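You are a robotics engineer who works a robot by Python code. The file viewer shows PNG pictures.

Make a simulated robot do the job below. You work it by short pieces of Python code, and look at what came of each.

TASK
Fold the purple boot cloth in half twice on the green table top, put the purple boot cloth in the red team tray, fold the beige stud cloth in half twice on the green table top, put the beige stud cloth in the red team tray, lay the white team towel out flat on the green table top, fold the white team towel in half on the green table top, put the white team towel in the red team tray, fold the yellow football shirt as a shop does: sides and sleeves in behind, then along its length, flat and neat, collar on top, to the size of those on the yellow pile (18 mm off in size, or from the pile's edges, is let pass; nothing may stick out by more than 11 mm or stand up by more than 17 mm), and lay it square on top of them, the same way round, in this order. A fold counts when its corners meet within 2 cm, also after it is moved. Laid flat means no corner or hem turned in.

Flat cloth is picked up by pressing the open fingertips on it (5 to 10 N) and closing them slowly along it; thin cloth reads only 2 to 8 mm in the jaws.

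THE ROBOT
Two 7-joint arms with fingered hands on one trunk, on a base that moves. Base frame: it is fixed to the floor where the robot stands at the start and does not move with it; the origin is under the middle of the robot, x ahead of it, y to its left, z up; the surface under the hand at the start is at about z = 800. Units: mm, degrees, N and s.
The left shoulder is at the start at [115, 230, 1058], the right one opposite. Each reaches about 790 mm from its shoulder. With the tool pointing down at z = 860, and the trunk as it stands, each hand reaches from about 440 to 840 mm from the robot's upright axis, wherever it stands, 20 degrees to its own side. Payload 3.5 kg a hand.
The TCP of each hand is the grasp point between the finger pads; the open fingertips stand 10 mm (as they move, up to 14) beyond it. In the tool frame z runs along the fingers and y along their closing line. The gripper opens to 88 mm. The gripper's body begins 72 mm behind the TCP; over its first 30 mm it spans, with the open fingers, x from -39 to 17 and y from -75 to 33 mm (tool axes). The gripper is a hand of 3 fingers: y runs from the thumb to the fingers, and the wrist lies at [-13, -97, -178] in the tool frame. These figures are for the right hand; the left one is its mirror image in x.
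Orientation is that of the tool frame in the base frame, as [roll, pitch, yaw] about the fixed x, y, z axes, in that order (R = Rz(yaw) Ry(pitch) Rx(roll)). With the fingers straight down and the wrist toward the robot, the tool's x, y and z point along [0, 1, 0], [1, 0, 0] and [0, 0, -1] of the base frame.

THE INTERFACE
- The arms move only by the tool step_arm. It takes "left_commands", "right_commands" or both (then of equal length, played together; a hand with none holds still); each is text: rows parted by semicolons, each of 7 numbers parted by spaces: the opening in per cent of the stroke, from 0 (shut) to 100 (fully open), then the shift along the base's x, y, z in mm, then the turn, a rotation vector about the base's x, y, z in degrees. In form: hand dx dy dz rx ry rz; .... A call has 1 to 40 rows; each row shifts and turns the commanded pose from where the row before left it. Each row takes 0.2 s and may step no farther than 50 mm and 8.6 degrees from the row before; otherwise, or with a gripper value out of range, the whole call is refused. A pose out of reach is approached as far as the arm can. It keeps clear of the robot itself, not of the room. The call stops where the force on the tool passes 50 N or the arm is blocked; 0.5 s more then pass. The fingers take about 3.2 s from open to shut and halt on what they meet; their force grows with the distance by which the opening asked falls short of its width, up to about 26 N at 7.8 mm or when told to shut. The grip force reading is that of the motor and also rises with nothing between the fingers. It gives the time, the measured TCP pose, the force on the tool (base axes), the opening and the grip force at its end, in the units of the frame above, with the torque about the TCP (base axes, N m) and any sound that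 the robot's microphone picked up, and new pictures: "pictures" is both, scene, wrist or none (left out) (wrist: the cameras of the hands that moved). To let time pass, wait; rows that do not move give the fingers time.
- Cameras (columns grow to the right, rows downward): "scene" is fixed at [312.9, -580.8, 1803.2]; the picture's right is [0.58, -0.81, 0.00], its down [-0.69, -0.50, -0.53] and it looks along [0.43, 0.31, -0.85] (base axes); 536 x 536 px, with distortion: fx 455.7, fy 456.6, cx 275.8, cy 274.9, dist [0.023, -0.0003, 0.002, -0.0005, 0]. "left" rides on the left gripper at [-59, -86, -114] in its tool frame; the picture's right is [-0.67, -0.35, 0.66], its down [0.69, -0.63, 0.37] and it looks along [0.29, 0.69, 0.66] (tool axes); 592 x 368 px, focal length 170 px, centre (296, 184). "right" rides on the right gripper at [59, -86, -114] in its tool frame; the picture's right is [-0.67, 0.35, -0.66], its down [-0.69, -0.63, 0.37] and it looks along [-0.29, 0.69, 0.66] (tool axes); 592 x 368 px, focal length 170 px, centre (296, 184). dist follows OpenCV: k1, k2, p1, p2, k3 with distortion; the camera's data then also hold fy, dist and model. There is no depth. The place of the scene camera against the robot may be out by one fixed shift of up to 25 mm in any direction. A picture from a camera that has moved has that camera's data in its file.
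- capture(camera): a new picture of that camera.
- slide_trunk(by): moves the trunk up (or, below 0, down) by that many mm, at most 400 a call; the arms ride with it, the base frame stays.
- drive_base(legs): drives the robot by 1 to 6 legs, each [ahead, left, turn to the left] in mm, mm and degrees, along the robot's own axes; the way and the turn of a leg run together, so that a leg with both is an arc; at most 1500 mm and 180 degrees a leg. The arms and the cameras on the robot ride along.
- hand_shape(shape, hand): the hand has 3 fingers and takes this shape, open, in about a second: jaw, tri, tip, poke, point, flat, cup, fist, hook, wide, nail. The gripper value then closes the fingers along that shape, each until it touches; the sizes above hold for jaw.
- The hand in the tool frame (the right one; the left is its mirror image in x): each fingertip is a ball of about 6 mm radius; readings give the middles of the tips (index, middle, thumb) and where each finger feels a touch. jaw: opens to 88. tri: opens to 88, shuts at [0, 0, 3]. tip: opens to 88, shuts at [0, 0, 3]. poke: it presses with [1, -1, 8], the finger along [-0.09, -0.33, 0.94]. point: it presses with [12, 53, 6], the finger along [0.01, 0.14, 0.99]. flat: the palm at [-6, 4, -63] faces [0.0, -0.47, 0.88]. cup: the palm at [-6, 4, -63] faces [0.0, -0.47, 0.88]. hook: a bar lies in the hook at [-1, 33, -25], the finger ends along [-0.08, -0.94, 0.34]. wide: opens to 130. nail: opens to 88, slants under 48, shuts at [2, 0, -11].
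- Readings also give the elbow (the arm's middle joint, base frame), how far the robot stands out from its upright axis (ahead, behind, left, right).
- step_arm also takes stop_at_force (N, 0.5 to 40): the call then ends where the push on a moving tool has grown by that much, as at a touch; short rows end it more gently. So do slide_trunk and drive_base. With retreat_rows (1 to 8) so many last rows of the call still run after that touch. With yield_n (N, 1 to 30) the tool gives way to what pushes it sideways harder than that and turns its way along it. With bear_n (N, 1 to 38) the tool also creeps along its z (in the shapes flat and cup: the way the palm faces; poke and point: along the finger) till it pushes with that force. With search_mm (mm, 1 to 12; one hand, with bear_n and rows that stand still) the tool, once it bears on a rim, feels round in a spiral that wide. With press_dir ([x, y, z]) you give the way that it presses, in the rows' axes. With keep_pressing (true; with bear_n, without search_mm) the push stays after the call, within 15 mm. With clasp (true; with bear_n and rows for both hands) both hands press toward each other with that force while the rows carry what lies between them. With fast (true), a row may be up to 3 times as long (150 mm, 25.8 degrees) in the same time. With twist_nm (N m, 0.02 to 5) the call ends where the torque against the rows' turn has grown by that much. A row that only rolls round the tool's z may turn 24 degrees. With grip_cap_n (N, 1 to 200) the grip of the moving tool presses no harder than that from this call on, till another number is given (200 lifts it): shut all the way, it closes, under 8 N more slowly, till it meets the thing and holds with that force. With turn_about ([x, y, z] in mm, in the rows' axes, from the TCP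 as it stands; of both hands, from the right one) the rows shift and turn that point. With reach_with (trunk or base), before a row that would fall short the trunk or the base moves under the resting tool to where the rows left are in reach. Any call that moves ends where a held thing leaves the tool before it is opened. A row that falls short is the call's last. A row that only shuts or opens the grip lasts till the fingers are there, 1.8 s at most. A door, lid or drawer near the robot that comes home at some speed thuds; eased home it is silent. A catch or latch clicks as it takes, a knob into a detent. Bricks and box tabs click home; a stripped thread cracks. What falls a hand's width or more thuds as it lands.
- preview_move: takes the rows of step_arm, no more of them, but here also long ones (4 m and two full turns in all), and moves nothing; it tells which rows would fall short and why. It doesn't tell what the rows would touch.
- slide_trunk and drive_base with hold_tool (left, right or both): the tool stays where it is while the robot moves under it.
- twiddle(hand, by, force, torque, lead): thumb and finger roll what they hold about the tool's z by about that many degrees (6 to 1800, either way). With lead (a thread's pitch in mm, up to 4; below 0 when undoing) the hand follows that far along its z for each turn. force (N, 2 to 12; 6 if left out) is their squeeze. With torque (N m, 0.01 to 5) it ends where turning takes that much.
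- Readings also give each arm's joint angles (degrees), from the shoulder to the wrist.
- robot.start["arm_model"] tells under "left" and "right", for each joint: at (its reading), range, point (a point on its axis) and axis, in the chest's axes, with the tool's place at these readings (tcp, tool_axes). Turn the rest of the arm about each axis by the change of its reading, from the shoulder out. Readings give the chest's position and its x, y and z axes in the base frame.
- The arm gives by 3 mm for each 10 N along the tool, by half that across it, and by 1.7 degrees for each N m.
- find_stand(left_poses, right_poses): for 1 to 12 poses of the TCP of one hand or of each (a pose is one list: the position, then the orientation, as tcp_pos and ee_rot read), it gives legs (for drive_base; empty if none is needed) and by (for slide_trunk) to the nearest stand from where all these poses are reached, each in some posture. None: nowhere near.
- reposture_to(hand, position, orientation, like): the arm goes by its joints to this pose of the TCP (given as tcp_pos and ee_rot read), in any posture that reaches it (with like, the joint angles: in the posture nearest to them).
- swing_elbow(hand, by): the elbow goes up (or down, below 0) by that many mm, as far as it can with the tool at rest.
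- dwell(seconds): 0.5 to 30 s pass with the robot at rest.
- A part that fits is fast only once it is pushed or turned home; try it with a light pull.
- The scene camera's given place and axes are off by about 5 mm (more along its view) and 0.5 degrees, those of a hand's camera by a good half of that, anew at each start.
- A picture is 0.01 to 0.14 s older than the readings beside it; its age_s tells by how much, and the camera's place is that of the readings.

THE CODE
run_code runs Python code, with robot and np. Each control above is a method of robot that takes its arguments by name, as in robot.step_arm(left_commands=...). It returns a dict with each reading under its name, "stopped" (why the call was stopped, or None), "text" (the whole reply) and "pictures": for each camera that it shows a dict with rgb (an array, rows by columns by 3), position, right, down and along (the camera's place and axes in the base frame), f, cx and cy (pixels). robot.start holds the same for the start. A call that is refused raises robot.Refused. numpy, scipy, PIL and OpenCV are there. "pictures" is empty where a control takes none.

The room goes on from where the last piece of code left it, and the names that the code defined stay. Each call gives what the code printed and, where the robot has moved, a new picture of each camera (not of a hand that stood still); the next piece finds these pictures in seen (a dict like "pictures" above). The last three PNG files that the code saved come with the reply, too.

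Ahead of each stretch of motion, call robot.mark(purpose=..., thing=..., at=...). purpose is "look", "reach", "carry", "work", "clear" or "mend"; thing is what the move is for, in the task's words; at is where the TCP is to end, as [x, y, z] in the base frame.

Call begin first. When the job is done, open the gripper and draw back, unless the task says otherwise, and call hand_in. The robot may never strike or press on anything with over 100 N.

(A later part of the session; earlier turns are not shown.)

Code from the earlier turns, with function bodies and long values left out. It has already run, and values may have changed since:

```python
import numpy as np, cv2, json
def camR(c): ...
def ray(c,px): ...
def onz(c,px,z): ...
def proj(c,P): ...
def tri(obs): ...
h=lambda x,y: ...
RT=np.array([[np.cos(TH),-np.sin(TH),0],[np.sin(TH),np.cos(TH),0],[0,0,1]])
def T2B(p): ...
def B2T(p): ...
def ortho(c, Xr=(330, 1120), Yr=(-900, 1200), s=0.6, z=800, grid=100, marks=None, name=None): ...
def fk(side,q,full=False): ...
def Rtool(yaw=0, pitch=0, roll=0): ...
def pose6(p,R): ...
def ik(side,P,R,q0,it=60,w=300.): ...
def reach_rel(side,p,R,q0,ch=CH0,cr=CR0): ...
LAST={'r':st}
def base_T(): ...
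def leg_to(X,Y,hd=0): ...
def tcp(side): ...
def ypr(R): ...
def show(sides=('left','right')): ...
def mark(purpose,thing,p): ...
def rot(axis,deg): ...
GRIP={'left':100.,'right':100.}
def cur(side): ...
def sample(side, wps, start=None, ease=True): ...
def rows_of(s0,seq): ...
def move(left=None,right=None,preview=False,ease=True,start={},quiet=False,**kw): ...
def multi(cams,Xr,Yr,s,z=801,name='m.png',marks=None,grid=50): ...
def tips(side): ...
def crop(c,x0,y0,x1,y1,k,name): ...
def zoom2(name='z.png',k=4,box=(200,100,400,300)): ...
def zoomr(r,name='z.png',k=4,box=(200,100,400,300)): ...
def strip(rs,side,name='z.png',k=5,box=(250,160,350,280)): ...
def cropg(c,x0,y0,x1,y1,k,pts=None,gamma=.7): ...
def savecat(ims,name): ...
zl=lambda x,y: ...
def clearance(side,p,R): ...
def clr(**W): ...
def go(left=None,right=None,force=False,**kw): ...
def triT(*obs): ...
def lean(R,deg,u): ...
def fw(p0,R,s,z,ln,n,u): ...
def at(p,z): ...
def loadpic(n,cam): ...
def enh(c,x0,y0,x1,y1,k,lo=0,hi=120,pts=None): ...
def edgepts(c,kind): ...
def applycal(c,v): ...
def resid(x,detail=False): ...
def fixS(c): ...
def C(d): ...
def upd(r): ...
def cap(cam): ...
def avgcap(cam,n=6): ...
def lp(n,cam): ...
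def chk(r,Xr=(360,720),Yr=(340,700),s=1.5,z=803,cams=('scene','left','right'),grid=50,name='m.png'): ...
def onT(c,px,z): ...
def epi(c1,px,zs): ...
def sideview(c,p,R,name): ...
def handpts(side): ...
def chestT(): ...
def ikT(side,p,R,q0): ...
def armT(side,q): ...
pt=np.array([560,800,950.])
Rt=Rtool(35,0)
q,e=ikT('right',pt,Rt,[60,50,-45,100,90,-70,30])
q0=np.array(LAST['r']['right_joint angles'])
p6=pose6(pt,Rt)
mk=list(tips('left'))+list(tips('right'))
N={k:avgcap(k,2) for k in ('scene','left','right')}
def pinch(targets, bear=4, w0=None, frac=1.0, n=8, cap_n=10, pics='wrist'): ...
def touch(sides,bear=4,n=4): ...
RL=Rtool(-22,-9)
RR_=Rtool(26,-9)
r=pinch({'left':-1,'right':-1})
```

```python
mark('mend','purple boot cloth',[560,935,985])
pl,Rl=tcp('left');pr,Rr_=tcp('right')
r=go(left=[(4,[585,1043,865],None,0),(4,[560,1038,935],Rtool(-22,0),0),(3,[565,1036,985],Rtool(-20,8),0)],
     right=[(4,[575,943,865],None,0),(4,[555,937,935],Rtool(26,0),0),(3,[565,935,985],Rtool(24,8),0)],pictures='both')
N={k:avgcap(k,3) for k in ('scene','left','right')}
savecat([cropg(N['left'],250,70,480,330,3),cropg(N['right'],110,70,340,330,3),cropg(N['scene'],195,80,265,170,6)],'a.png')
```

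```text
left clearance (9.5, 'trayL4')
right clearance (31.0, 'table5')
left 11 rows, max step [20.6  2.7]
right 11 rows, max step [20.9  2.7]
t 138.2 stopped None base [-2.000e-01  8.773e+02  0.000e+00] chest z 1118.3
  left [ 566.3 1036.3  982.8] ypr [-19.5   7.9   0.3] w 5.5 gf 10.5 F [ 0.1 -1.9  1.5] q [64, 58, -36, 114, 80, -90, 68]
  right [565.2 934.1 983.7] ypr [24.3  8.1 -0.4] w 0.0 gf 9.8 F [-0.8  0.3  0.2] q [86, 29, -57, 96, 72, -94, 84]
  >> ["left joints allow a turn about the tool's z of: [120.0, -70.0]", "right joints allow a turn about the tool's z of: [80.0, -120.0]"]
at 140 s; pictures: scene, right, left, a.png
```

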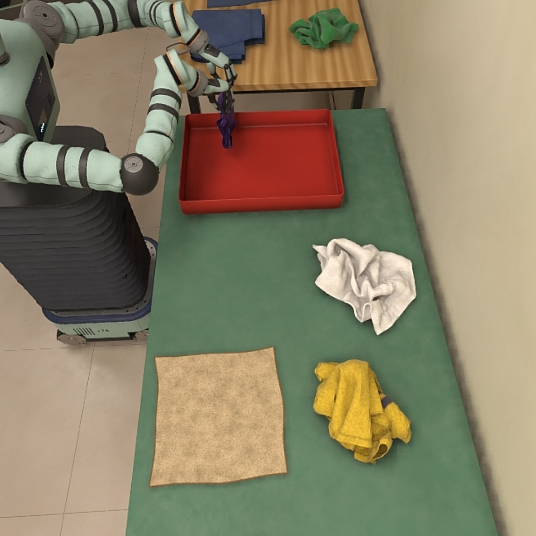

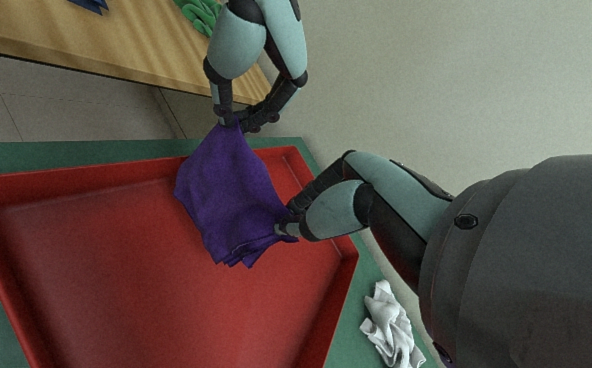

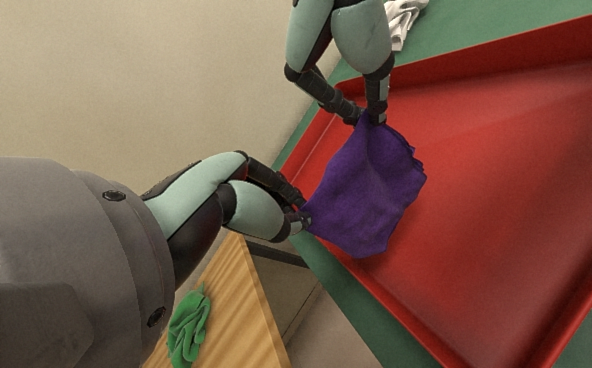

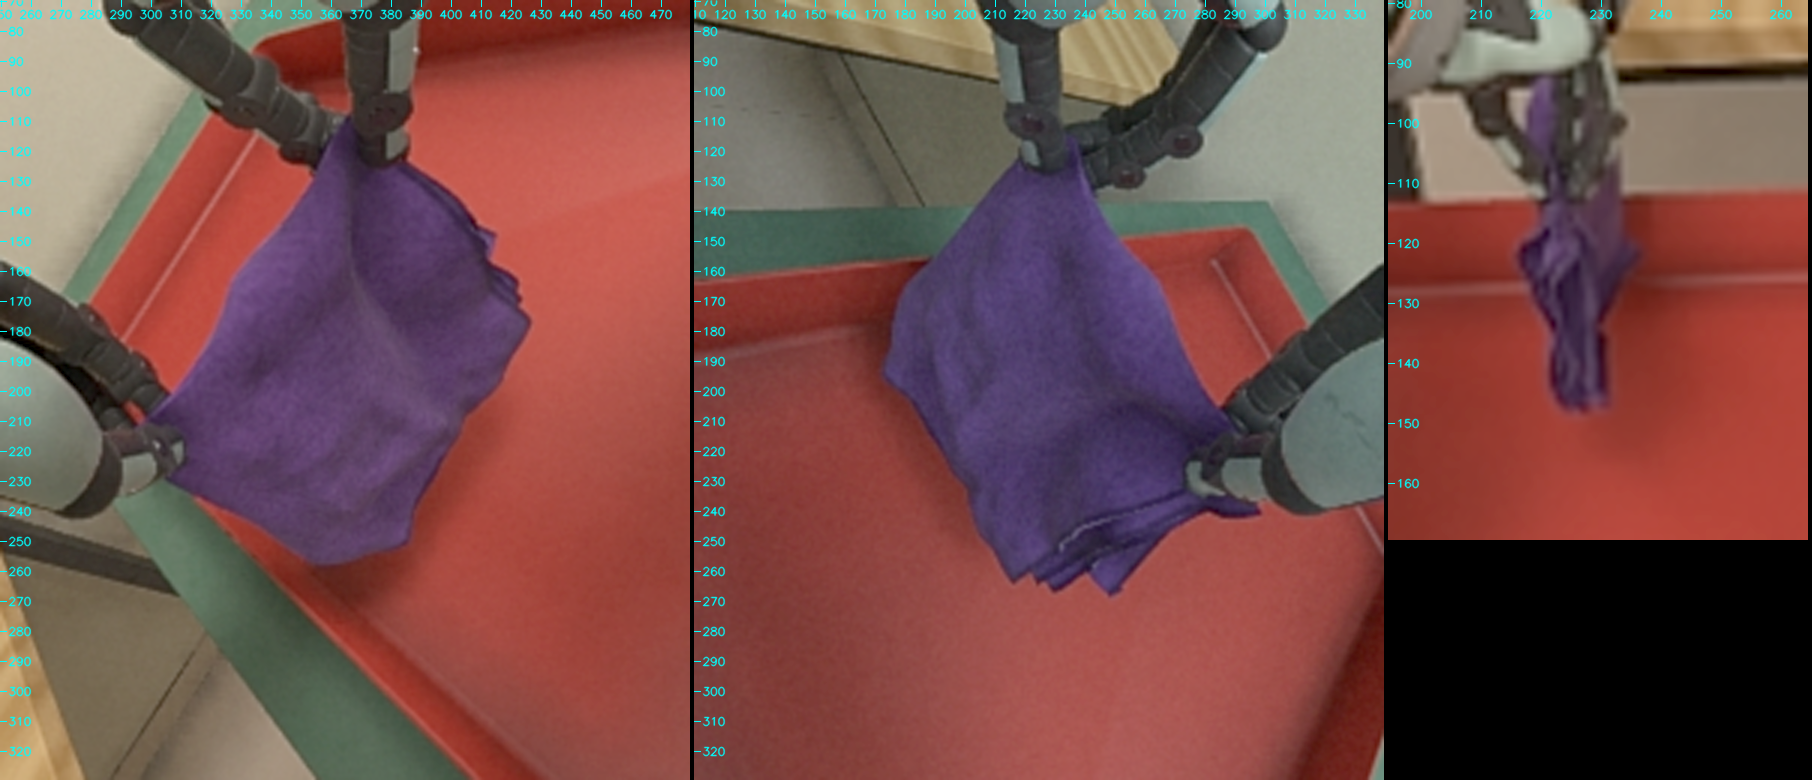

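```python
savecat([cropg(N['left'],400,135,440,190,12,gamma=.5),cropg(N['right'],205,240,265,280,12,gamma=.5),cropg(N['scene'],215,130,240,155,16,gamma=.5)],'a.png')
for a,b in zip([(426.5,177),(423,169),(421.5,163),(414,148)],[(216,264),(224,264),(230,267),(249,268)]): print(triT((N['left'],a),(N['right'],b)))
print(triT((N['left'],(385,251)),(N['right'],(173,195))))
```

```text
([551.9, 922.5, 857.8], [[-0.2, -0.1], [-0.2, 0.1]])
([555.3, 918.1, 868.2], [[-0.1, -0.0], [-0.1, 0.0]])
([560.4, 910.7, 867.9], [[0.3, 0.1], [0.3, -0.2]])
([575.4, 896.2, 875.7], [[-0.4, -0.1], [-0.3, 0.2]])
([552.0, 1026.3, 843.0], [[-0.5, -0.3], [-0.5, 0.2]])
at 140 s; pictures: a.png
```

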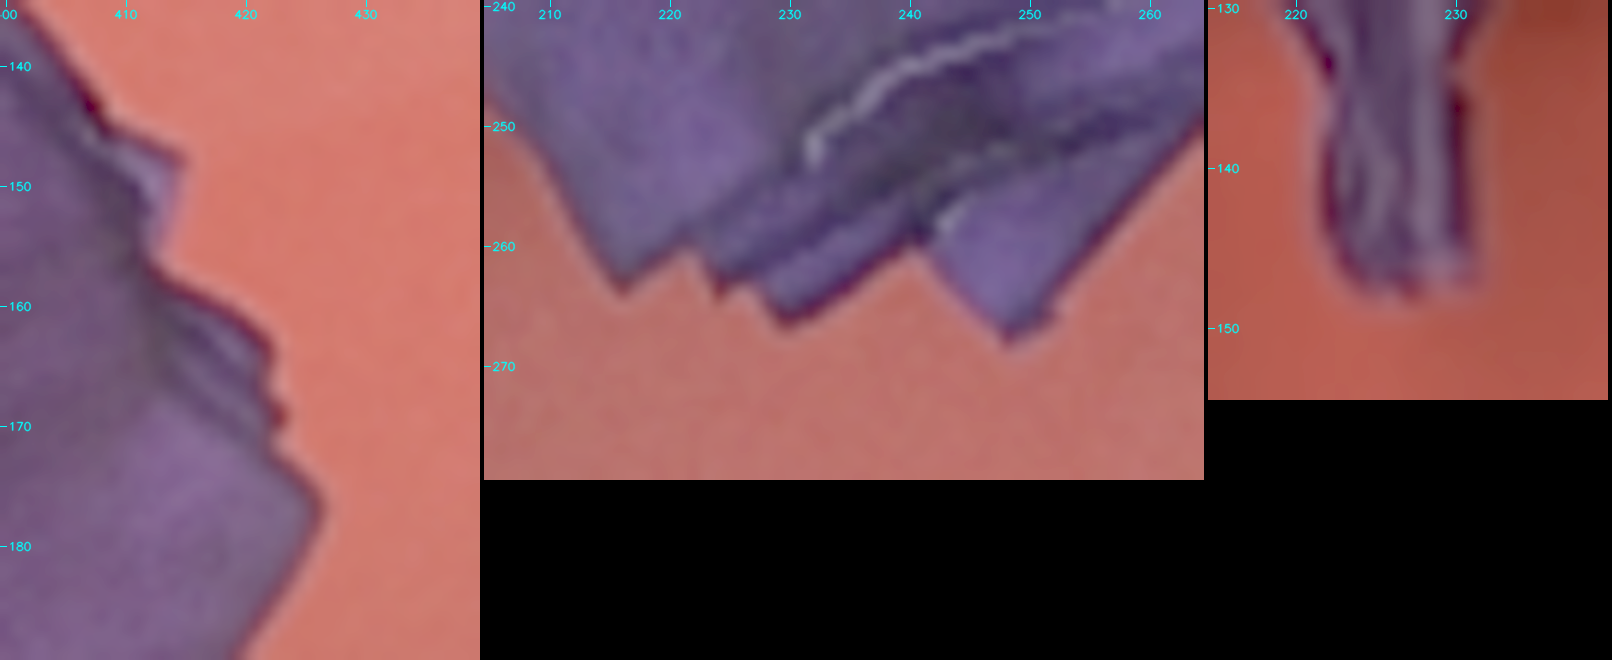

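```python
mark('carry','purple boot cloth',[502,932,823])
RL=Rtool(-20,14);RR_=Rtool(24,14)
pts=[(5,[675,872,972],16),(2,[678,872,935],16),(4,[635,890,895],12),(5,[575,910,850],4),(4,[538,921,828],0),(4,[503,931,823],0)]
r=go(right=[(n,p,RR_,0) for n,p,dz in pts],left=[(n,np.array(p)+[0,102,dz],RL,0) for n,p,dz in pts],pictures='both')
N={k:avgcap(k,3) for k in ('scene','left','right')}
savecat([cropg(N['left'],250,70,420,270,4),cropg(N['right'],180,100,350,270,4),cropg(N['scene'],195,110,265,170,7)],'a.png')
```

```text
left clearance (12.3, 'trayL3')
right clearance (18.2, 'trayN4')
left 24 rows, max step [36.6  1.2]
right 24 rows, max step [36.9  1.2]
t 145.0 stopped None base [-2.000e-01  8.772e+02  0.000e+00] chest z 1118.6
  left [ 502.4 1032.7  822.5] ypr [-20.1  14.1   0.1] w 5.5 gf 10.2 F [-0.4 -1.7  0.8] q [34, 53, -39, 123, 41, -71, 66]
  right [502.8 930.7 823.1] ypr [23.5 13.9  0.4] w 0.0 gf 10.8 F [1.2 0.3 2.6] q [59, 24, -62, 106, 36, -87, 88]
  >> ["left joints allow a turn about the tool's z of: [280.0, -90.0]", "right joints allow a turn about the tool's z of: [70.0, -60.0]"]
at 145 s; pictures: scene, right, left, a.png
```

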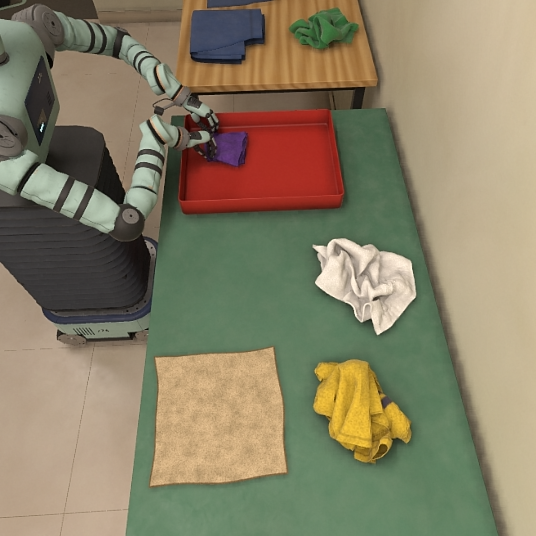

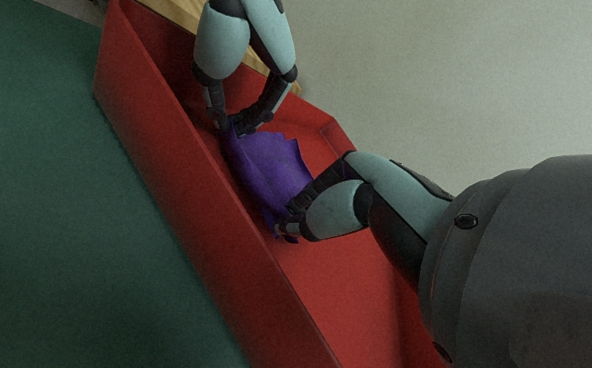

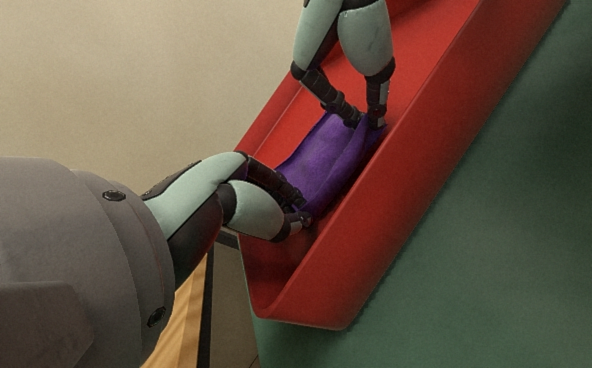

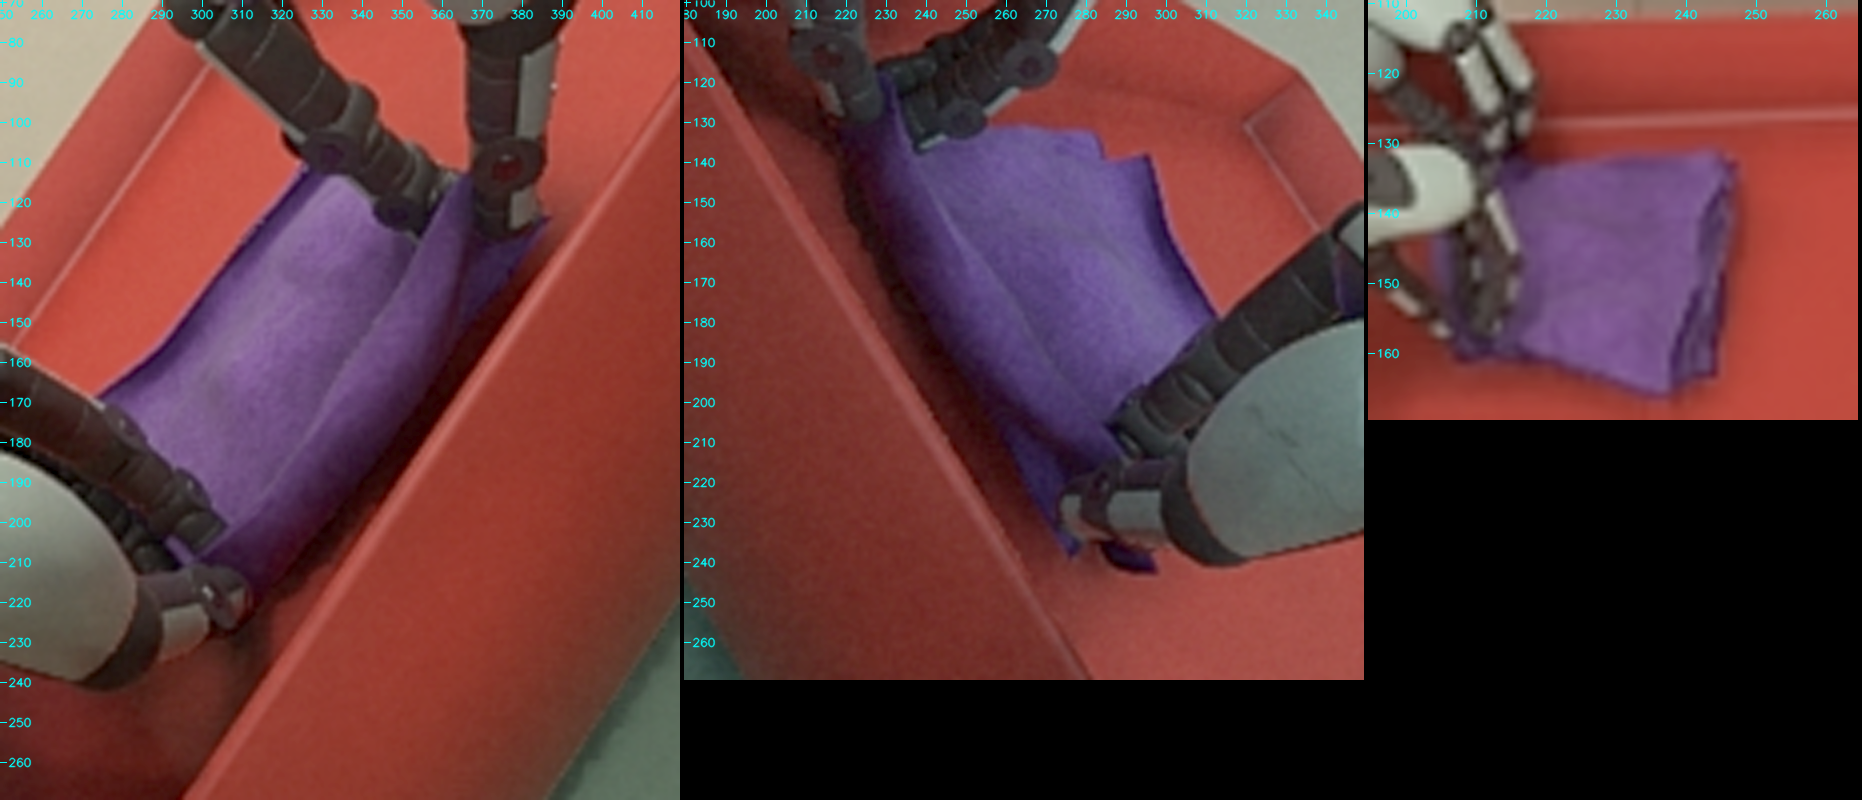

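```python
mark('clear','purple boot cloth',[610,870,880])
r=go(left=[(6,None,Rtool(-20,8),26),(4,[515,1030,880],Rtool(-20,0),26),(5,[590,1010,900],Rtool(-30,0),26)],
     right=[(6,None,Rtool(24,8),26),(4,[515,925,880],Rtool(30,0),26),(5,[625,868,875],Rtool(55,0),26)],pictures='both')
N={k:avgcap(k,3) for k in ('scene','left','right')}
multi([N['left'],N['right']],(460,660),(860,1080),3.6,z=810,grid=25,name='b.png');
```

```text
left clearance (12.9, 'trayL3')
right clearance (18.5, 'trayN4')
left 15 rows, max step [22.2  2. ]
right 15 rows, max step [35.3  5. ]
t 148.5 stopped None base [-2.000e-01  8.773e+02  0.000e+00] chest z 1118.1
  left [ 590.5 1009.8  901. ] ypr [-30.    0.1  -0.2] w 25.4 gf 0.0 F [0.2 0.1 1.6] q [62, 47, -40, 98, 80, -84, 47]
  right [625.1 867.7 875.7] ypr [55.2  0.2 -0.2] w 25.0 gf 0.1 F [-0.4 -1.3  0.1] q [74, 28, -47, 70, 88, -74, 12]
  >> ["left joints allow a turn about the tool's z of: [110.0, -80.0]", "right joints allow a turn about the tool's z of: [120.0, -40.0]"]
at 148 s; pictures: scene, right, left, b.png
```

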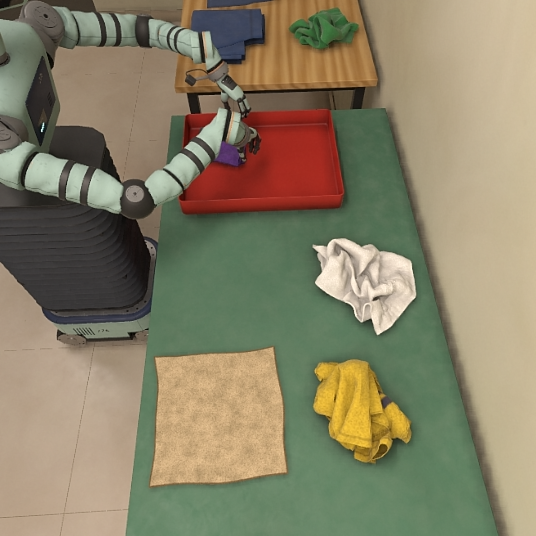

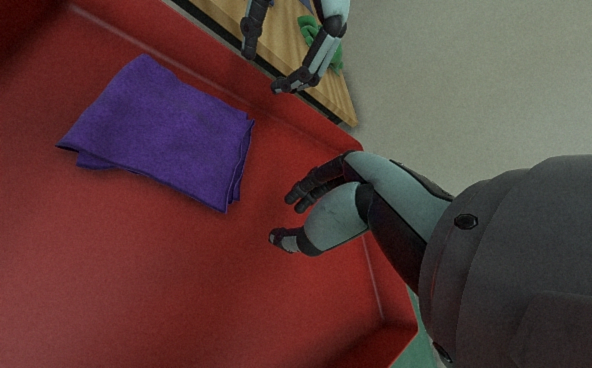

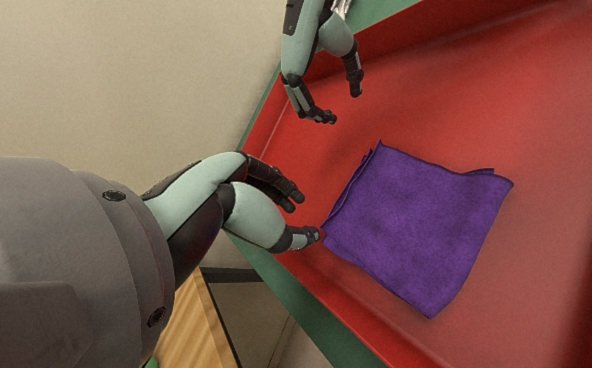

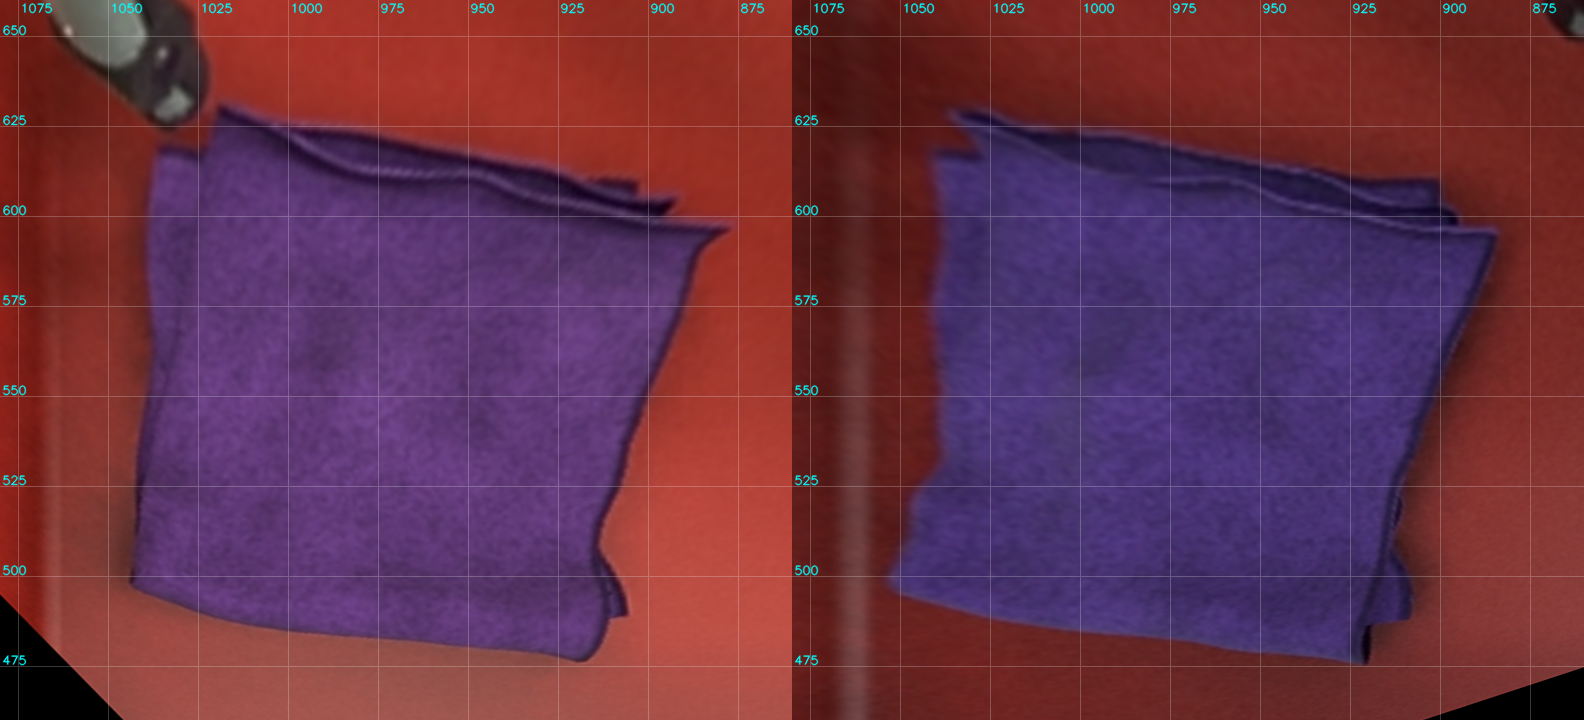

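```python
savecat([cropg(N['left'],360,130,400,170,14,gamma=.5),cropg(N['right'],210,180,255,220,14,gamma=.5)],'a.png')
print(triT((N['left'],(380.5,139.5)),(N['right'],(226,212))),triT((N['left'],(373,149)),(N['right'],(233,203))),triT((N['left'],(365,156)),(N['right'],(239,200))))
Rg=Rtool(78,30);g=np.array([586,892,820.])
mark('mend','purple boot cloth',g)
r=go(right=[(6,g+[-5,-22,8],Rg,20),(3,g,None,20)],pictures='wrist')
N={k:avgcap(k,3) for k in ('left','right')}
savecat([cropg(N['left'],330,90,440,200,7),cropg(N['right'],230,160,340,270,7)],'b.png')
```

```text
([592.7, 882.9, 816.7], [[-0.9, -0.1], [-1.2, 0.2]]) ([600.5, 894.8, 812.5], [[-1.4, -0.2], [-1.7, 0.2]]) ([611.2, 902.3, 805.0], [[-0.8, -0.1], [-0.9, 0.1]])
right clearance (20.6, 'trayR0')
right 9 rows, max step [15.3  6.2]
t 150.7 stopped None base [-3.000e-01  8.772e+02 -1.000e-01] chest z 1118.1
  right [586.4 891.2 820.7] ypr [77.7 30.   0.5] w 19.5 gf 0.1 F [-0.9 -1.5  5.3] q [53, 22, -30, 67, 111, -62, -46]
  >> ["right joints allow a turn about the tool's z of: [130.0, -50.0]"]
at 151 s; pictures: scene, right, a.png, b.png
```

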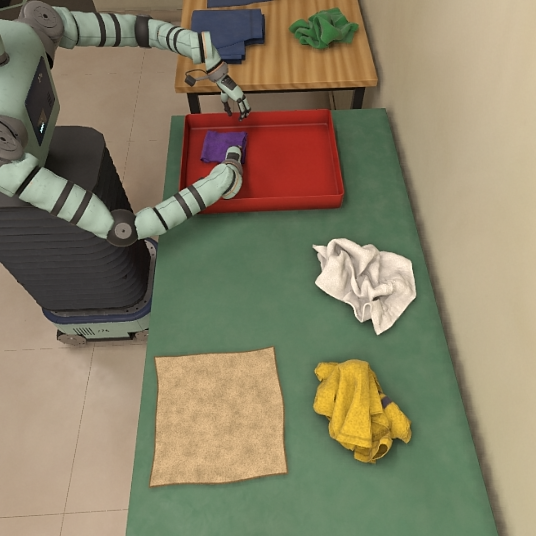

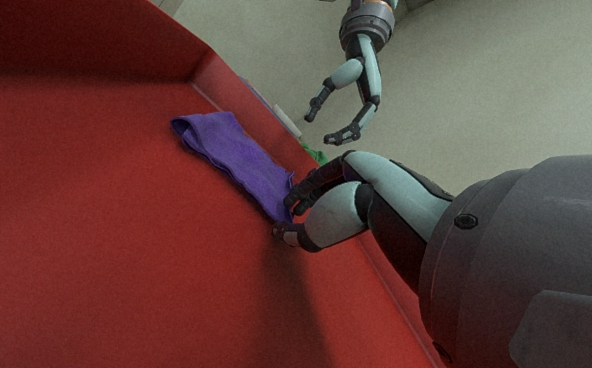

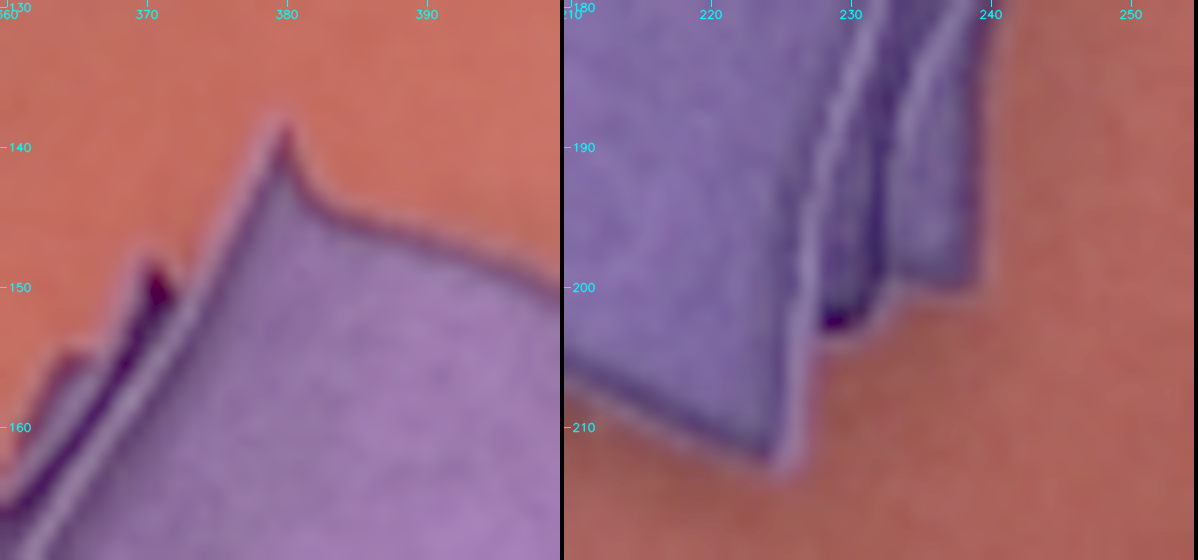

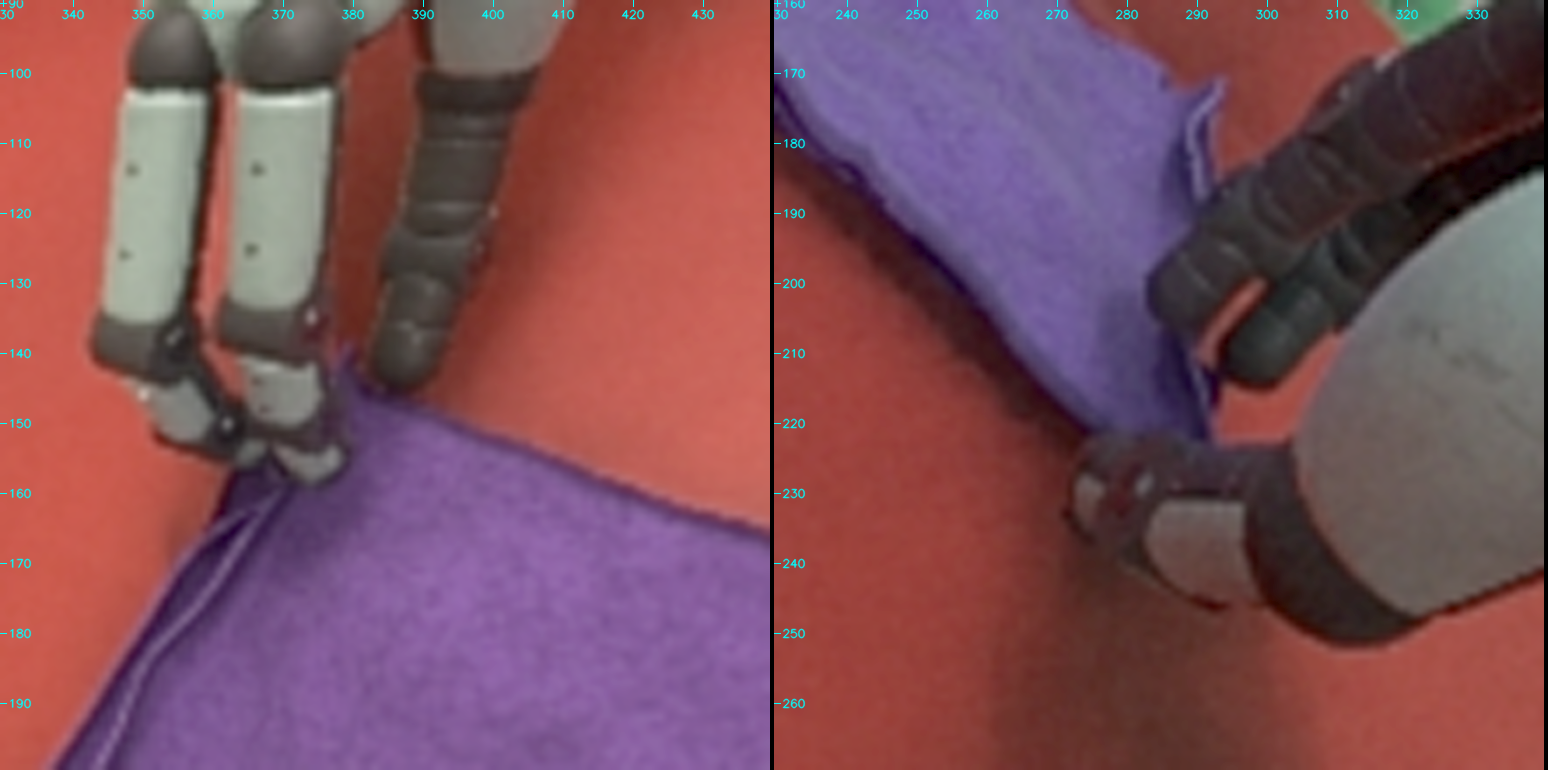

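```python
r=go(right=[(2,[583,895,820.5],None,20),(6,[583,896,819],None,0)],grip_cap_n=8,pictures='wrist');print(r['right_fingertips'])
a=cap('left')
r=go(right=[(3,[586,900,830],None,0),(4,[594,915,826],None,0)],pictures='wrist');print(r['right_fingertips'])
N={k:avgcap(k,3) for k in ('left','right')}
savecat([cropg(a,330,100,440,210,5),cropg(N['left'],330,100,440,210,5),cropg(N['right'],230,160,340,270,6)],'b.png')
```

```text
right clearance (19.8, 'trayR1')
right 8 rows, max step [2.6 0. ]
t 154.2 stopped None base [-2.000e-01  8.772e+02  0.000e+00] chest z 1118.1
  right [583.2 896.8 817.7] ypr [77.6 30.   0.3] w 0.0 gf 7.8 F [-0.2 -1.   1.1] q [53, 21, -31, 68, 110, -61, -46]
  >> ["right joints allow a turn about the tool's z of: [120.0, -50.0]"]
[[5.4, 1.8, 2.1], [-8.9, 0.2, 3.5], [0.3, -3.9, 2.9]]
right clearance (21.9, 'trayR1')
right 7 rows, max step [6.1 0. ]
t 156.0 stopped None base [-2.000e-01  8.773e+02  0.000e+00] chest z 1118.1
  right [593.9 915.3 826.3] ypr [77.6 30.   0.3] w 0.0 gf 7.8 F [ 0.3 -0.5  1. ] q [56, 19, -31, 64, 110, -61, -46]
  >> ["right joints allow a turn about the tool's z of: [130.0, -40.0]"]
[[5.4, 1.8, 2.1], [-8.9, 0.2, 3.5], [0.2, -4.0, 3.3]]
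at 156 s; pictures: scene, right, b.png
```

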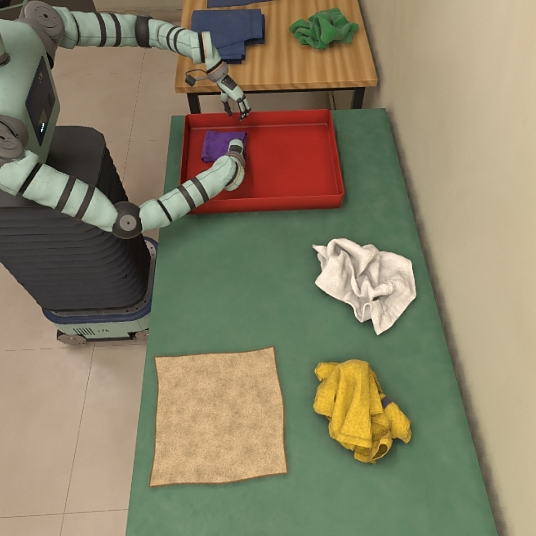

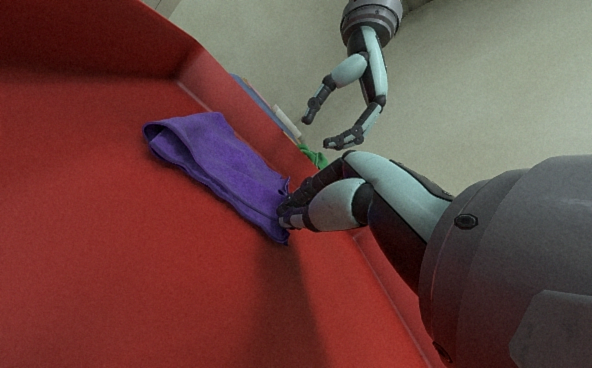

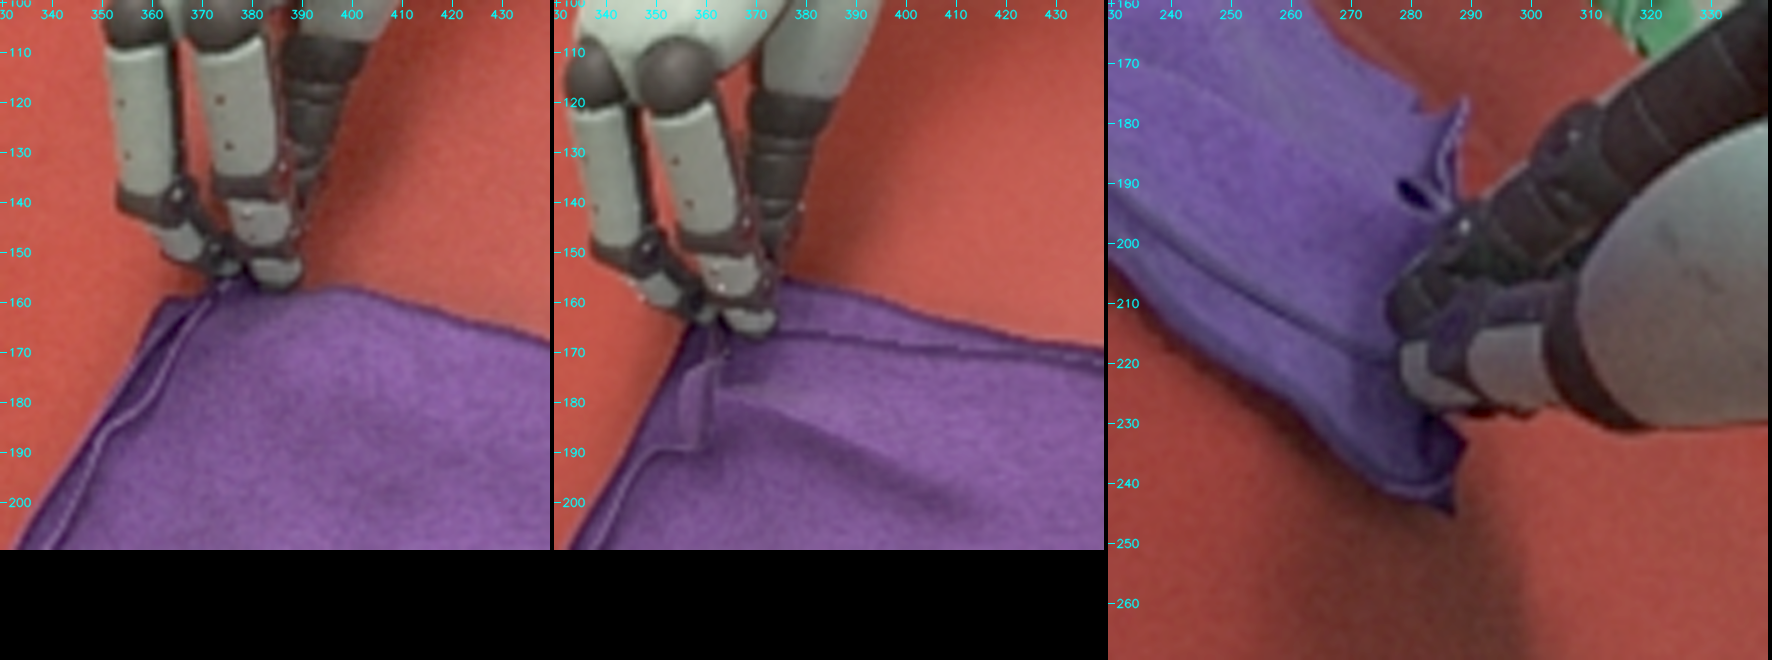

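```python
mark('clear','purple boot cloth',[615,850,880])
r=go(right=[(5,[595,914,828],None,16),(3,[592,892,845],None,16),(5,[615,850,880],Rtool(58,8),26)],pictures='wrist')
N={k:avgcap(k,4) for k in ('left','right')}
multi([N['left'],N['right']],(460,660),(860,1080),3.6,z=810,grid=25,name='b.png');
a=proj(N['left'],T2B([603,902,810]))[0].astype(int);b=proj(N['right'],T2B([603,902,810]))[0].astype(int)
savecat([cropg(N['left'],a[0]-25,a[1]-25,a[0]+25,a[1]+25,14,gamma=.5),cropg(N['right'],b[0]-25,b[1]-25,b[0]+25,b[1]+25,14,gamma=.5)],'a.png')
```

```text
right clearance (31.1, 'trayR1')
right 13 rows, max step [15.4  5.9]
t 159.7 stopped None base [-2.000e-01  8.773e+02  0.000e+00] chest z 1118.1
  right [615.6 849.3 880.1] ypr [58.3  7.8 -0.1] w 25.4 gf 0.0 F [0.1 0.1 1.4] q [68, 33, -44, 79, 89, -68, 6]
  >> ["right joints allow a turn about the tool's z of: [150.0, -60.0]"]
at 160 s; pictures: scene, right, b.png, a.png
```

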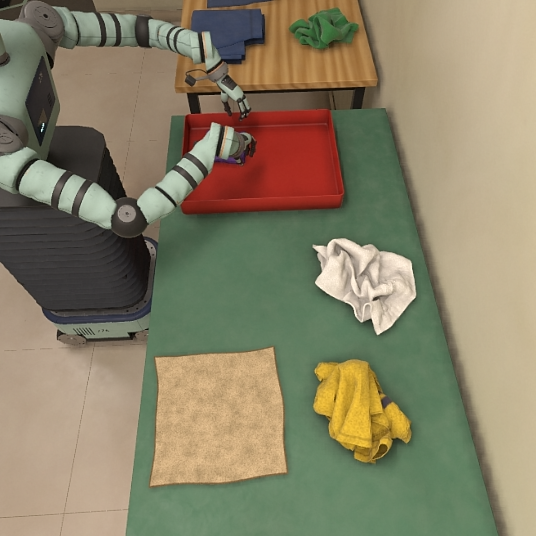

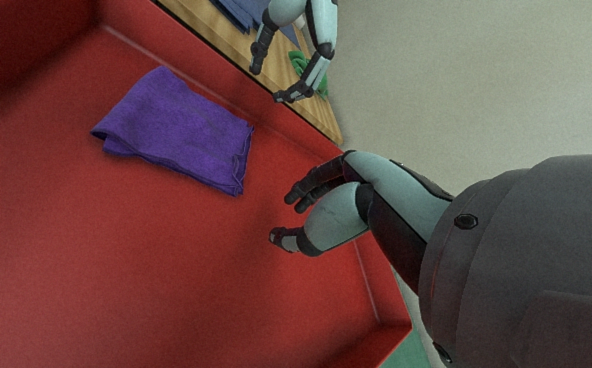

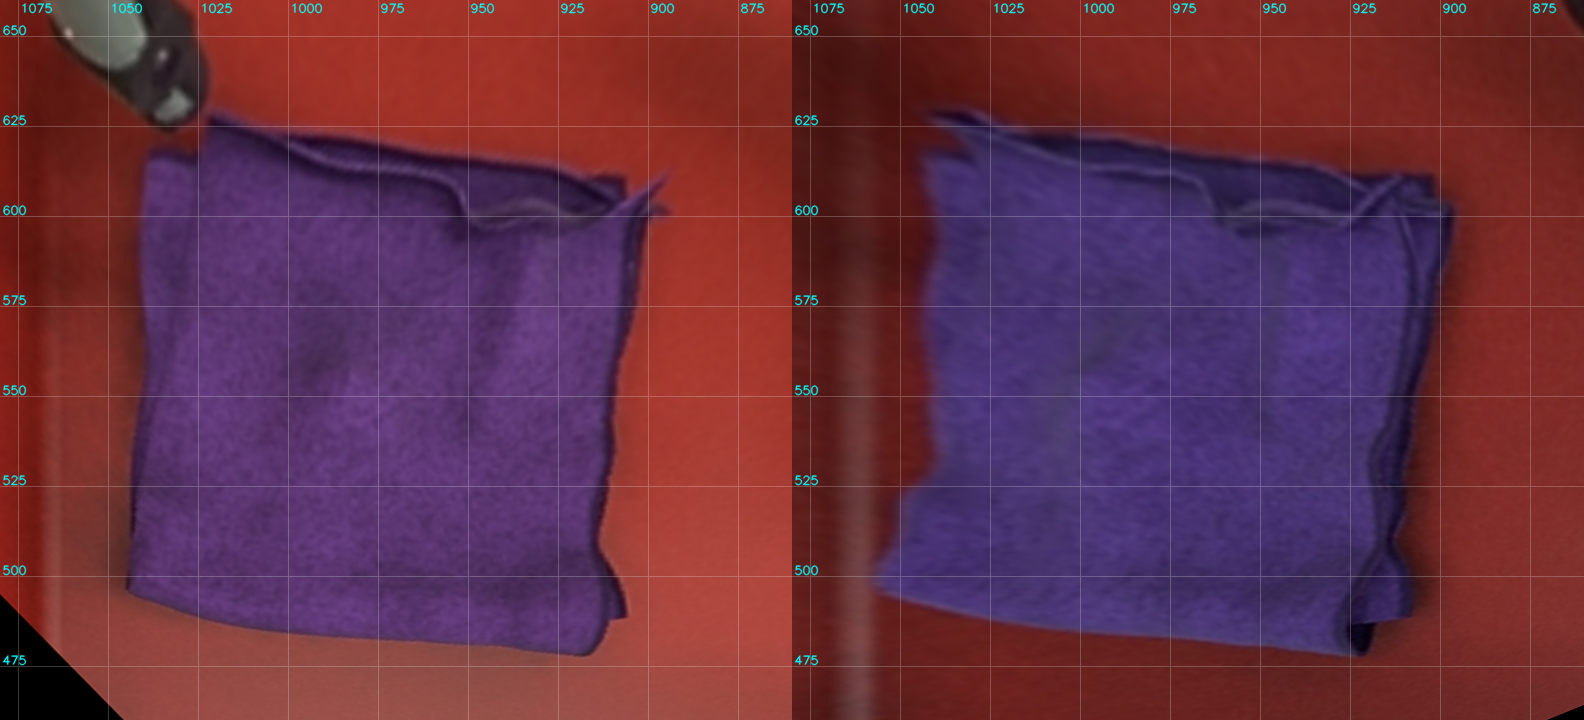

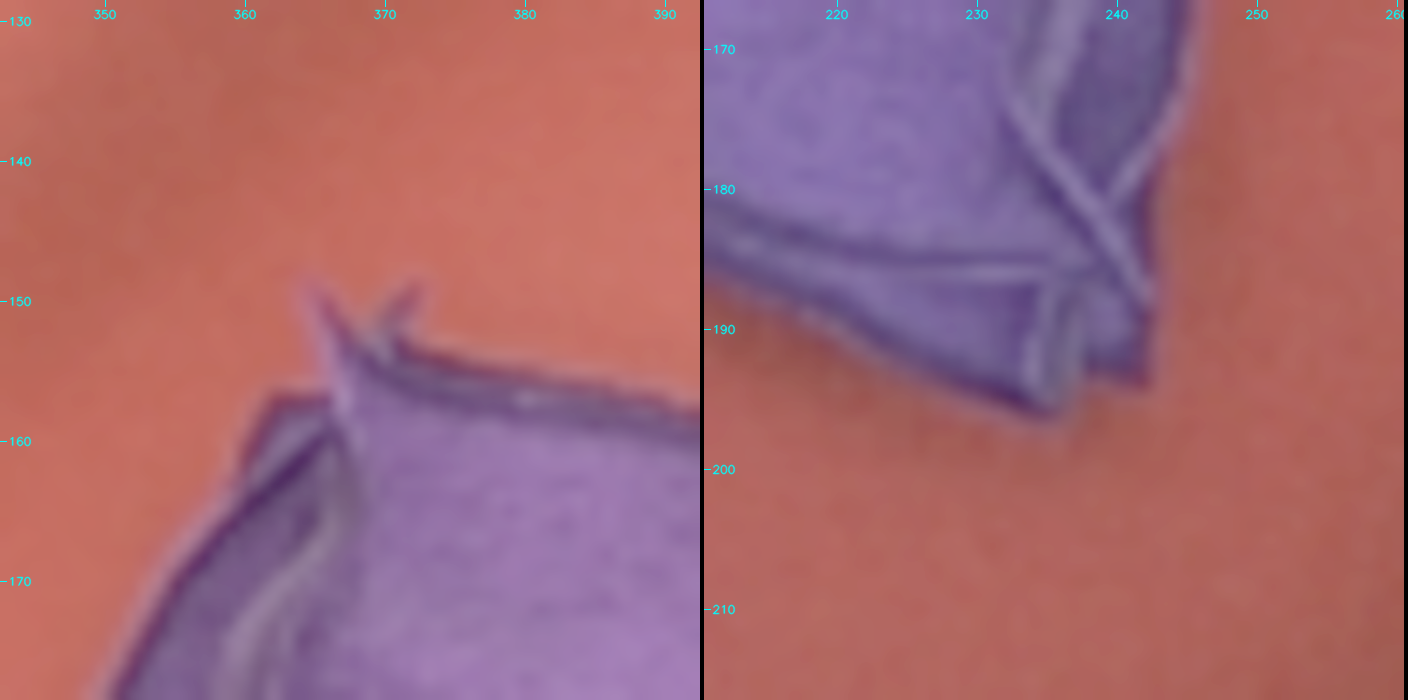

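```python
print('purple corners',triT((N['left'],(364.5,148.5)),(N['right'],(242.5,188))),triT((N['left'],(372.5,149)),(N['right'],(235,196))),triT((N['left'],(362,157)),(N['right'],(242,194))))
s_=avgcap('scene',4)
ortho(s_,(370,720),(-10,340),2.6,802,25,name='a.png')
mark('reach','beige stud cloth',[672,40,925])
r=go(left=[(7,[690,1000,930],Rtool(0,-2),32)],right=[(7,[700,760,930],Rtool(4,-2),32)])
r=upd(robot.drive_base(legs=[leg_to(-10,160,0)]));show()
```

```text
purple corners ([603.3, 901.4, 824.2], [[-0.2, -0.0], [-0.2, 0.0]]) ([599.7, 895.2, 812.7], [[-0.6, -0.1], [-0.7, 0.0]]) ([613.3, 904.9, 805.6], [[-0.1, -0.0], [-0.1, 0.0]])
left clearance (87.3, 'trayL4')
right clearance (94.6, 'trayR5')
left 7 rows, max step [22.2  4.3]
right 7 rows, max step [28.2  7.9]
t 162.3 stopped None base [-2.000e-01  8.772e+02  0.000e+00] chest z 1118.1
  left [ 689.7 1000.8  930.2] ypr [-0.3 -2.2 -0.1] w 30.8 gf 0.0 F [ 0.5 -0.5  1.1] q [78, 33, -44, 69, 71, -94, 70]
  right [699.3 761.1 928.8] ypr [ 3.8 -1.7 -0.1] w 31.2 gf 0.0 F [ 0.5 -0.2  1. ] q [81, 33, -48, 64, 73, -88, 65]
  >> ["left joints allow a turn about the tool's z of: [70.0, -60.0]", "right joints allow a turn about the tool's z of: [60.0, -60.0]"]
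t 166.3 stopped None base [ -6.1 175.6   0.8] chest z 1118.1
  left [682.1 306.  930.1] ypr [ 0.1 -2.2 -0.1] w 30.8 gf 0.0 F [-0.3 -2.1  1.9] q [78, 33, -44, 68, 71, -94, 70]
  right [692.7  66.4 929. ] ypr [ 4.3 -1.7 -0.1] w 31.2 gf 0.0 F [ 0.7 -1.5  0.3] q [81, 33, -48, 64, 73, -88, 64]
at 166 s; pictures: scene, right, left, a.png
```

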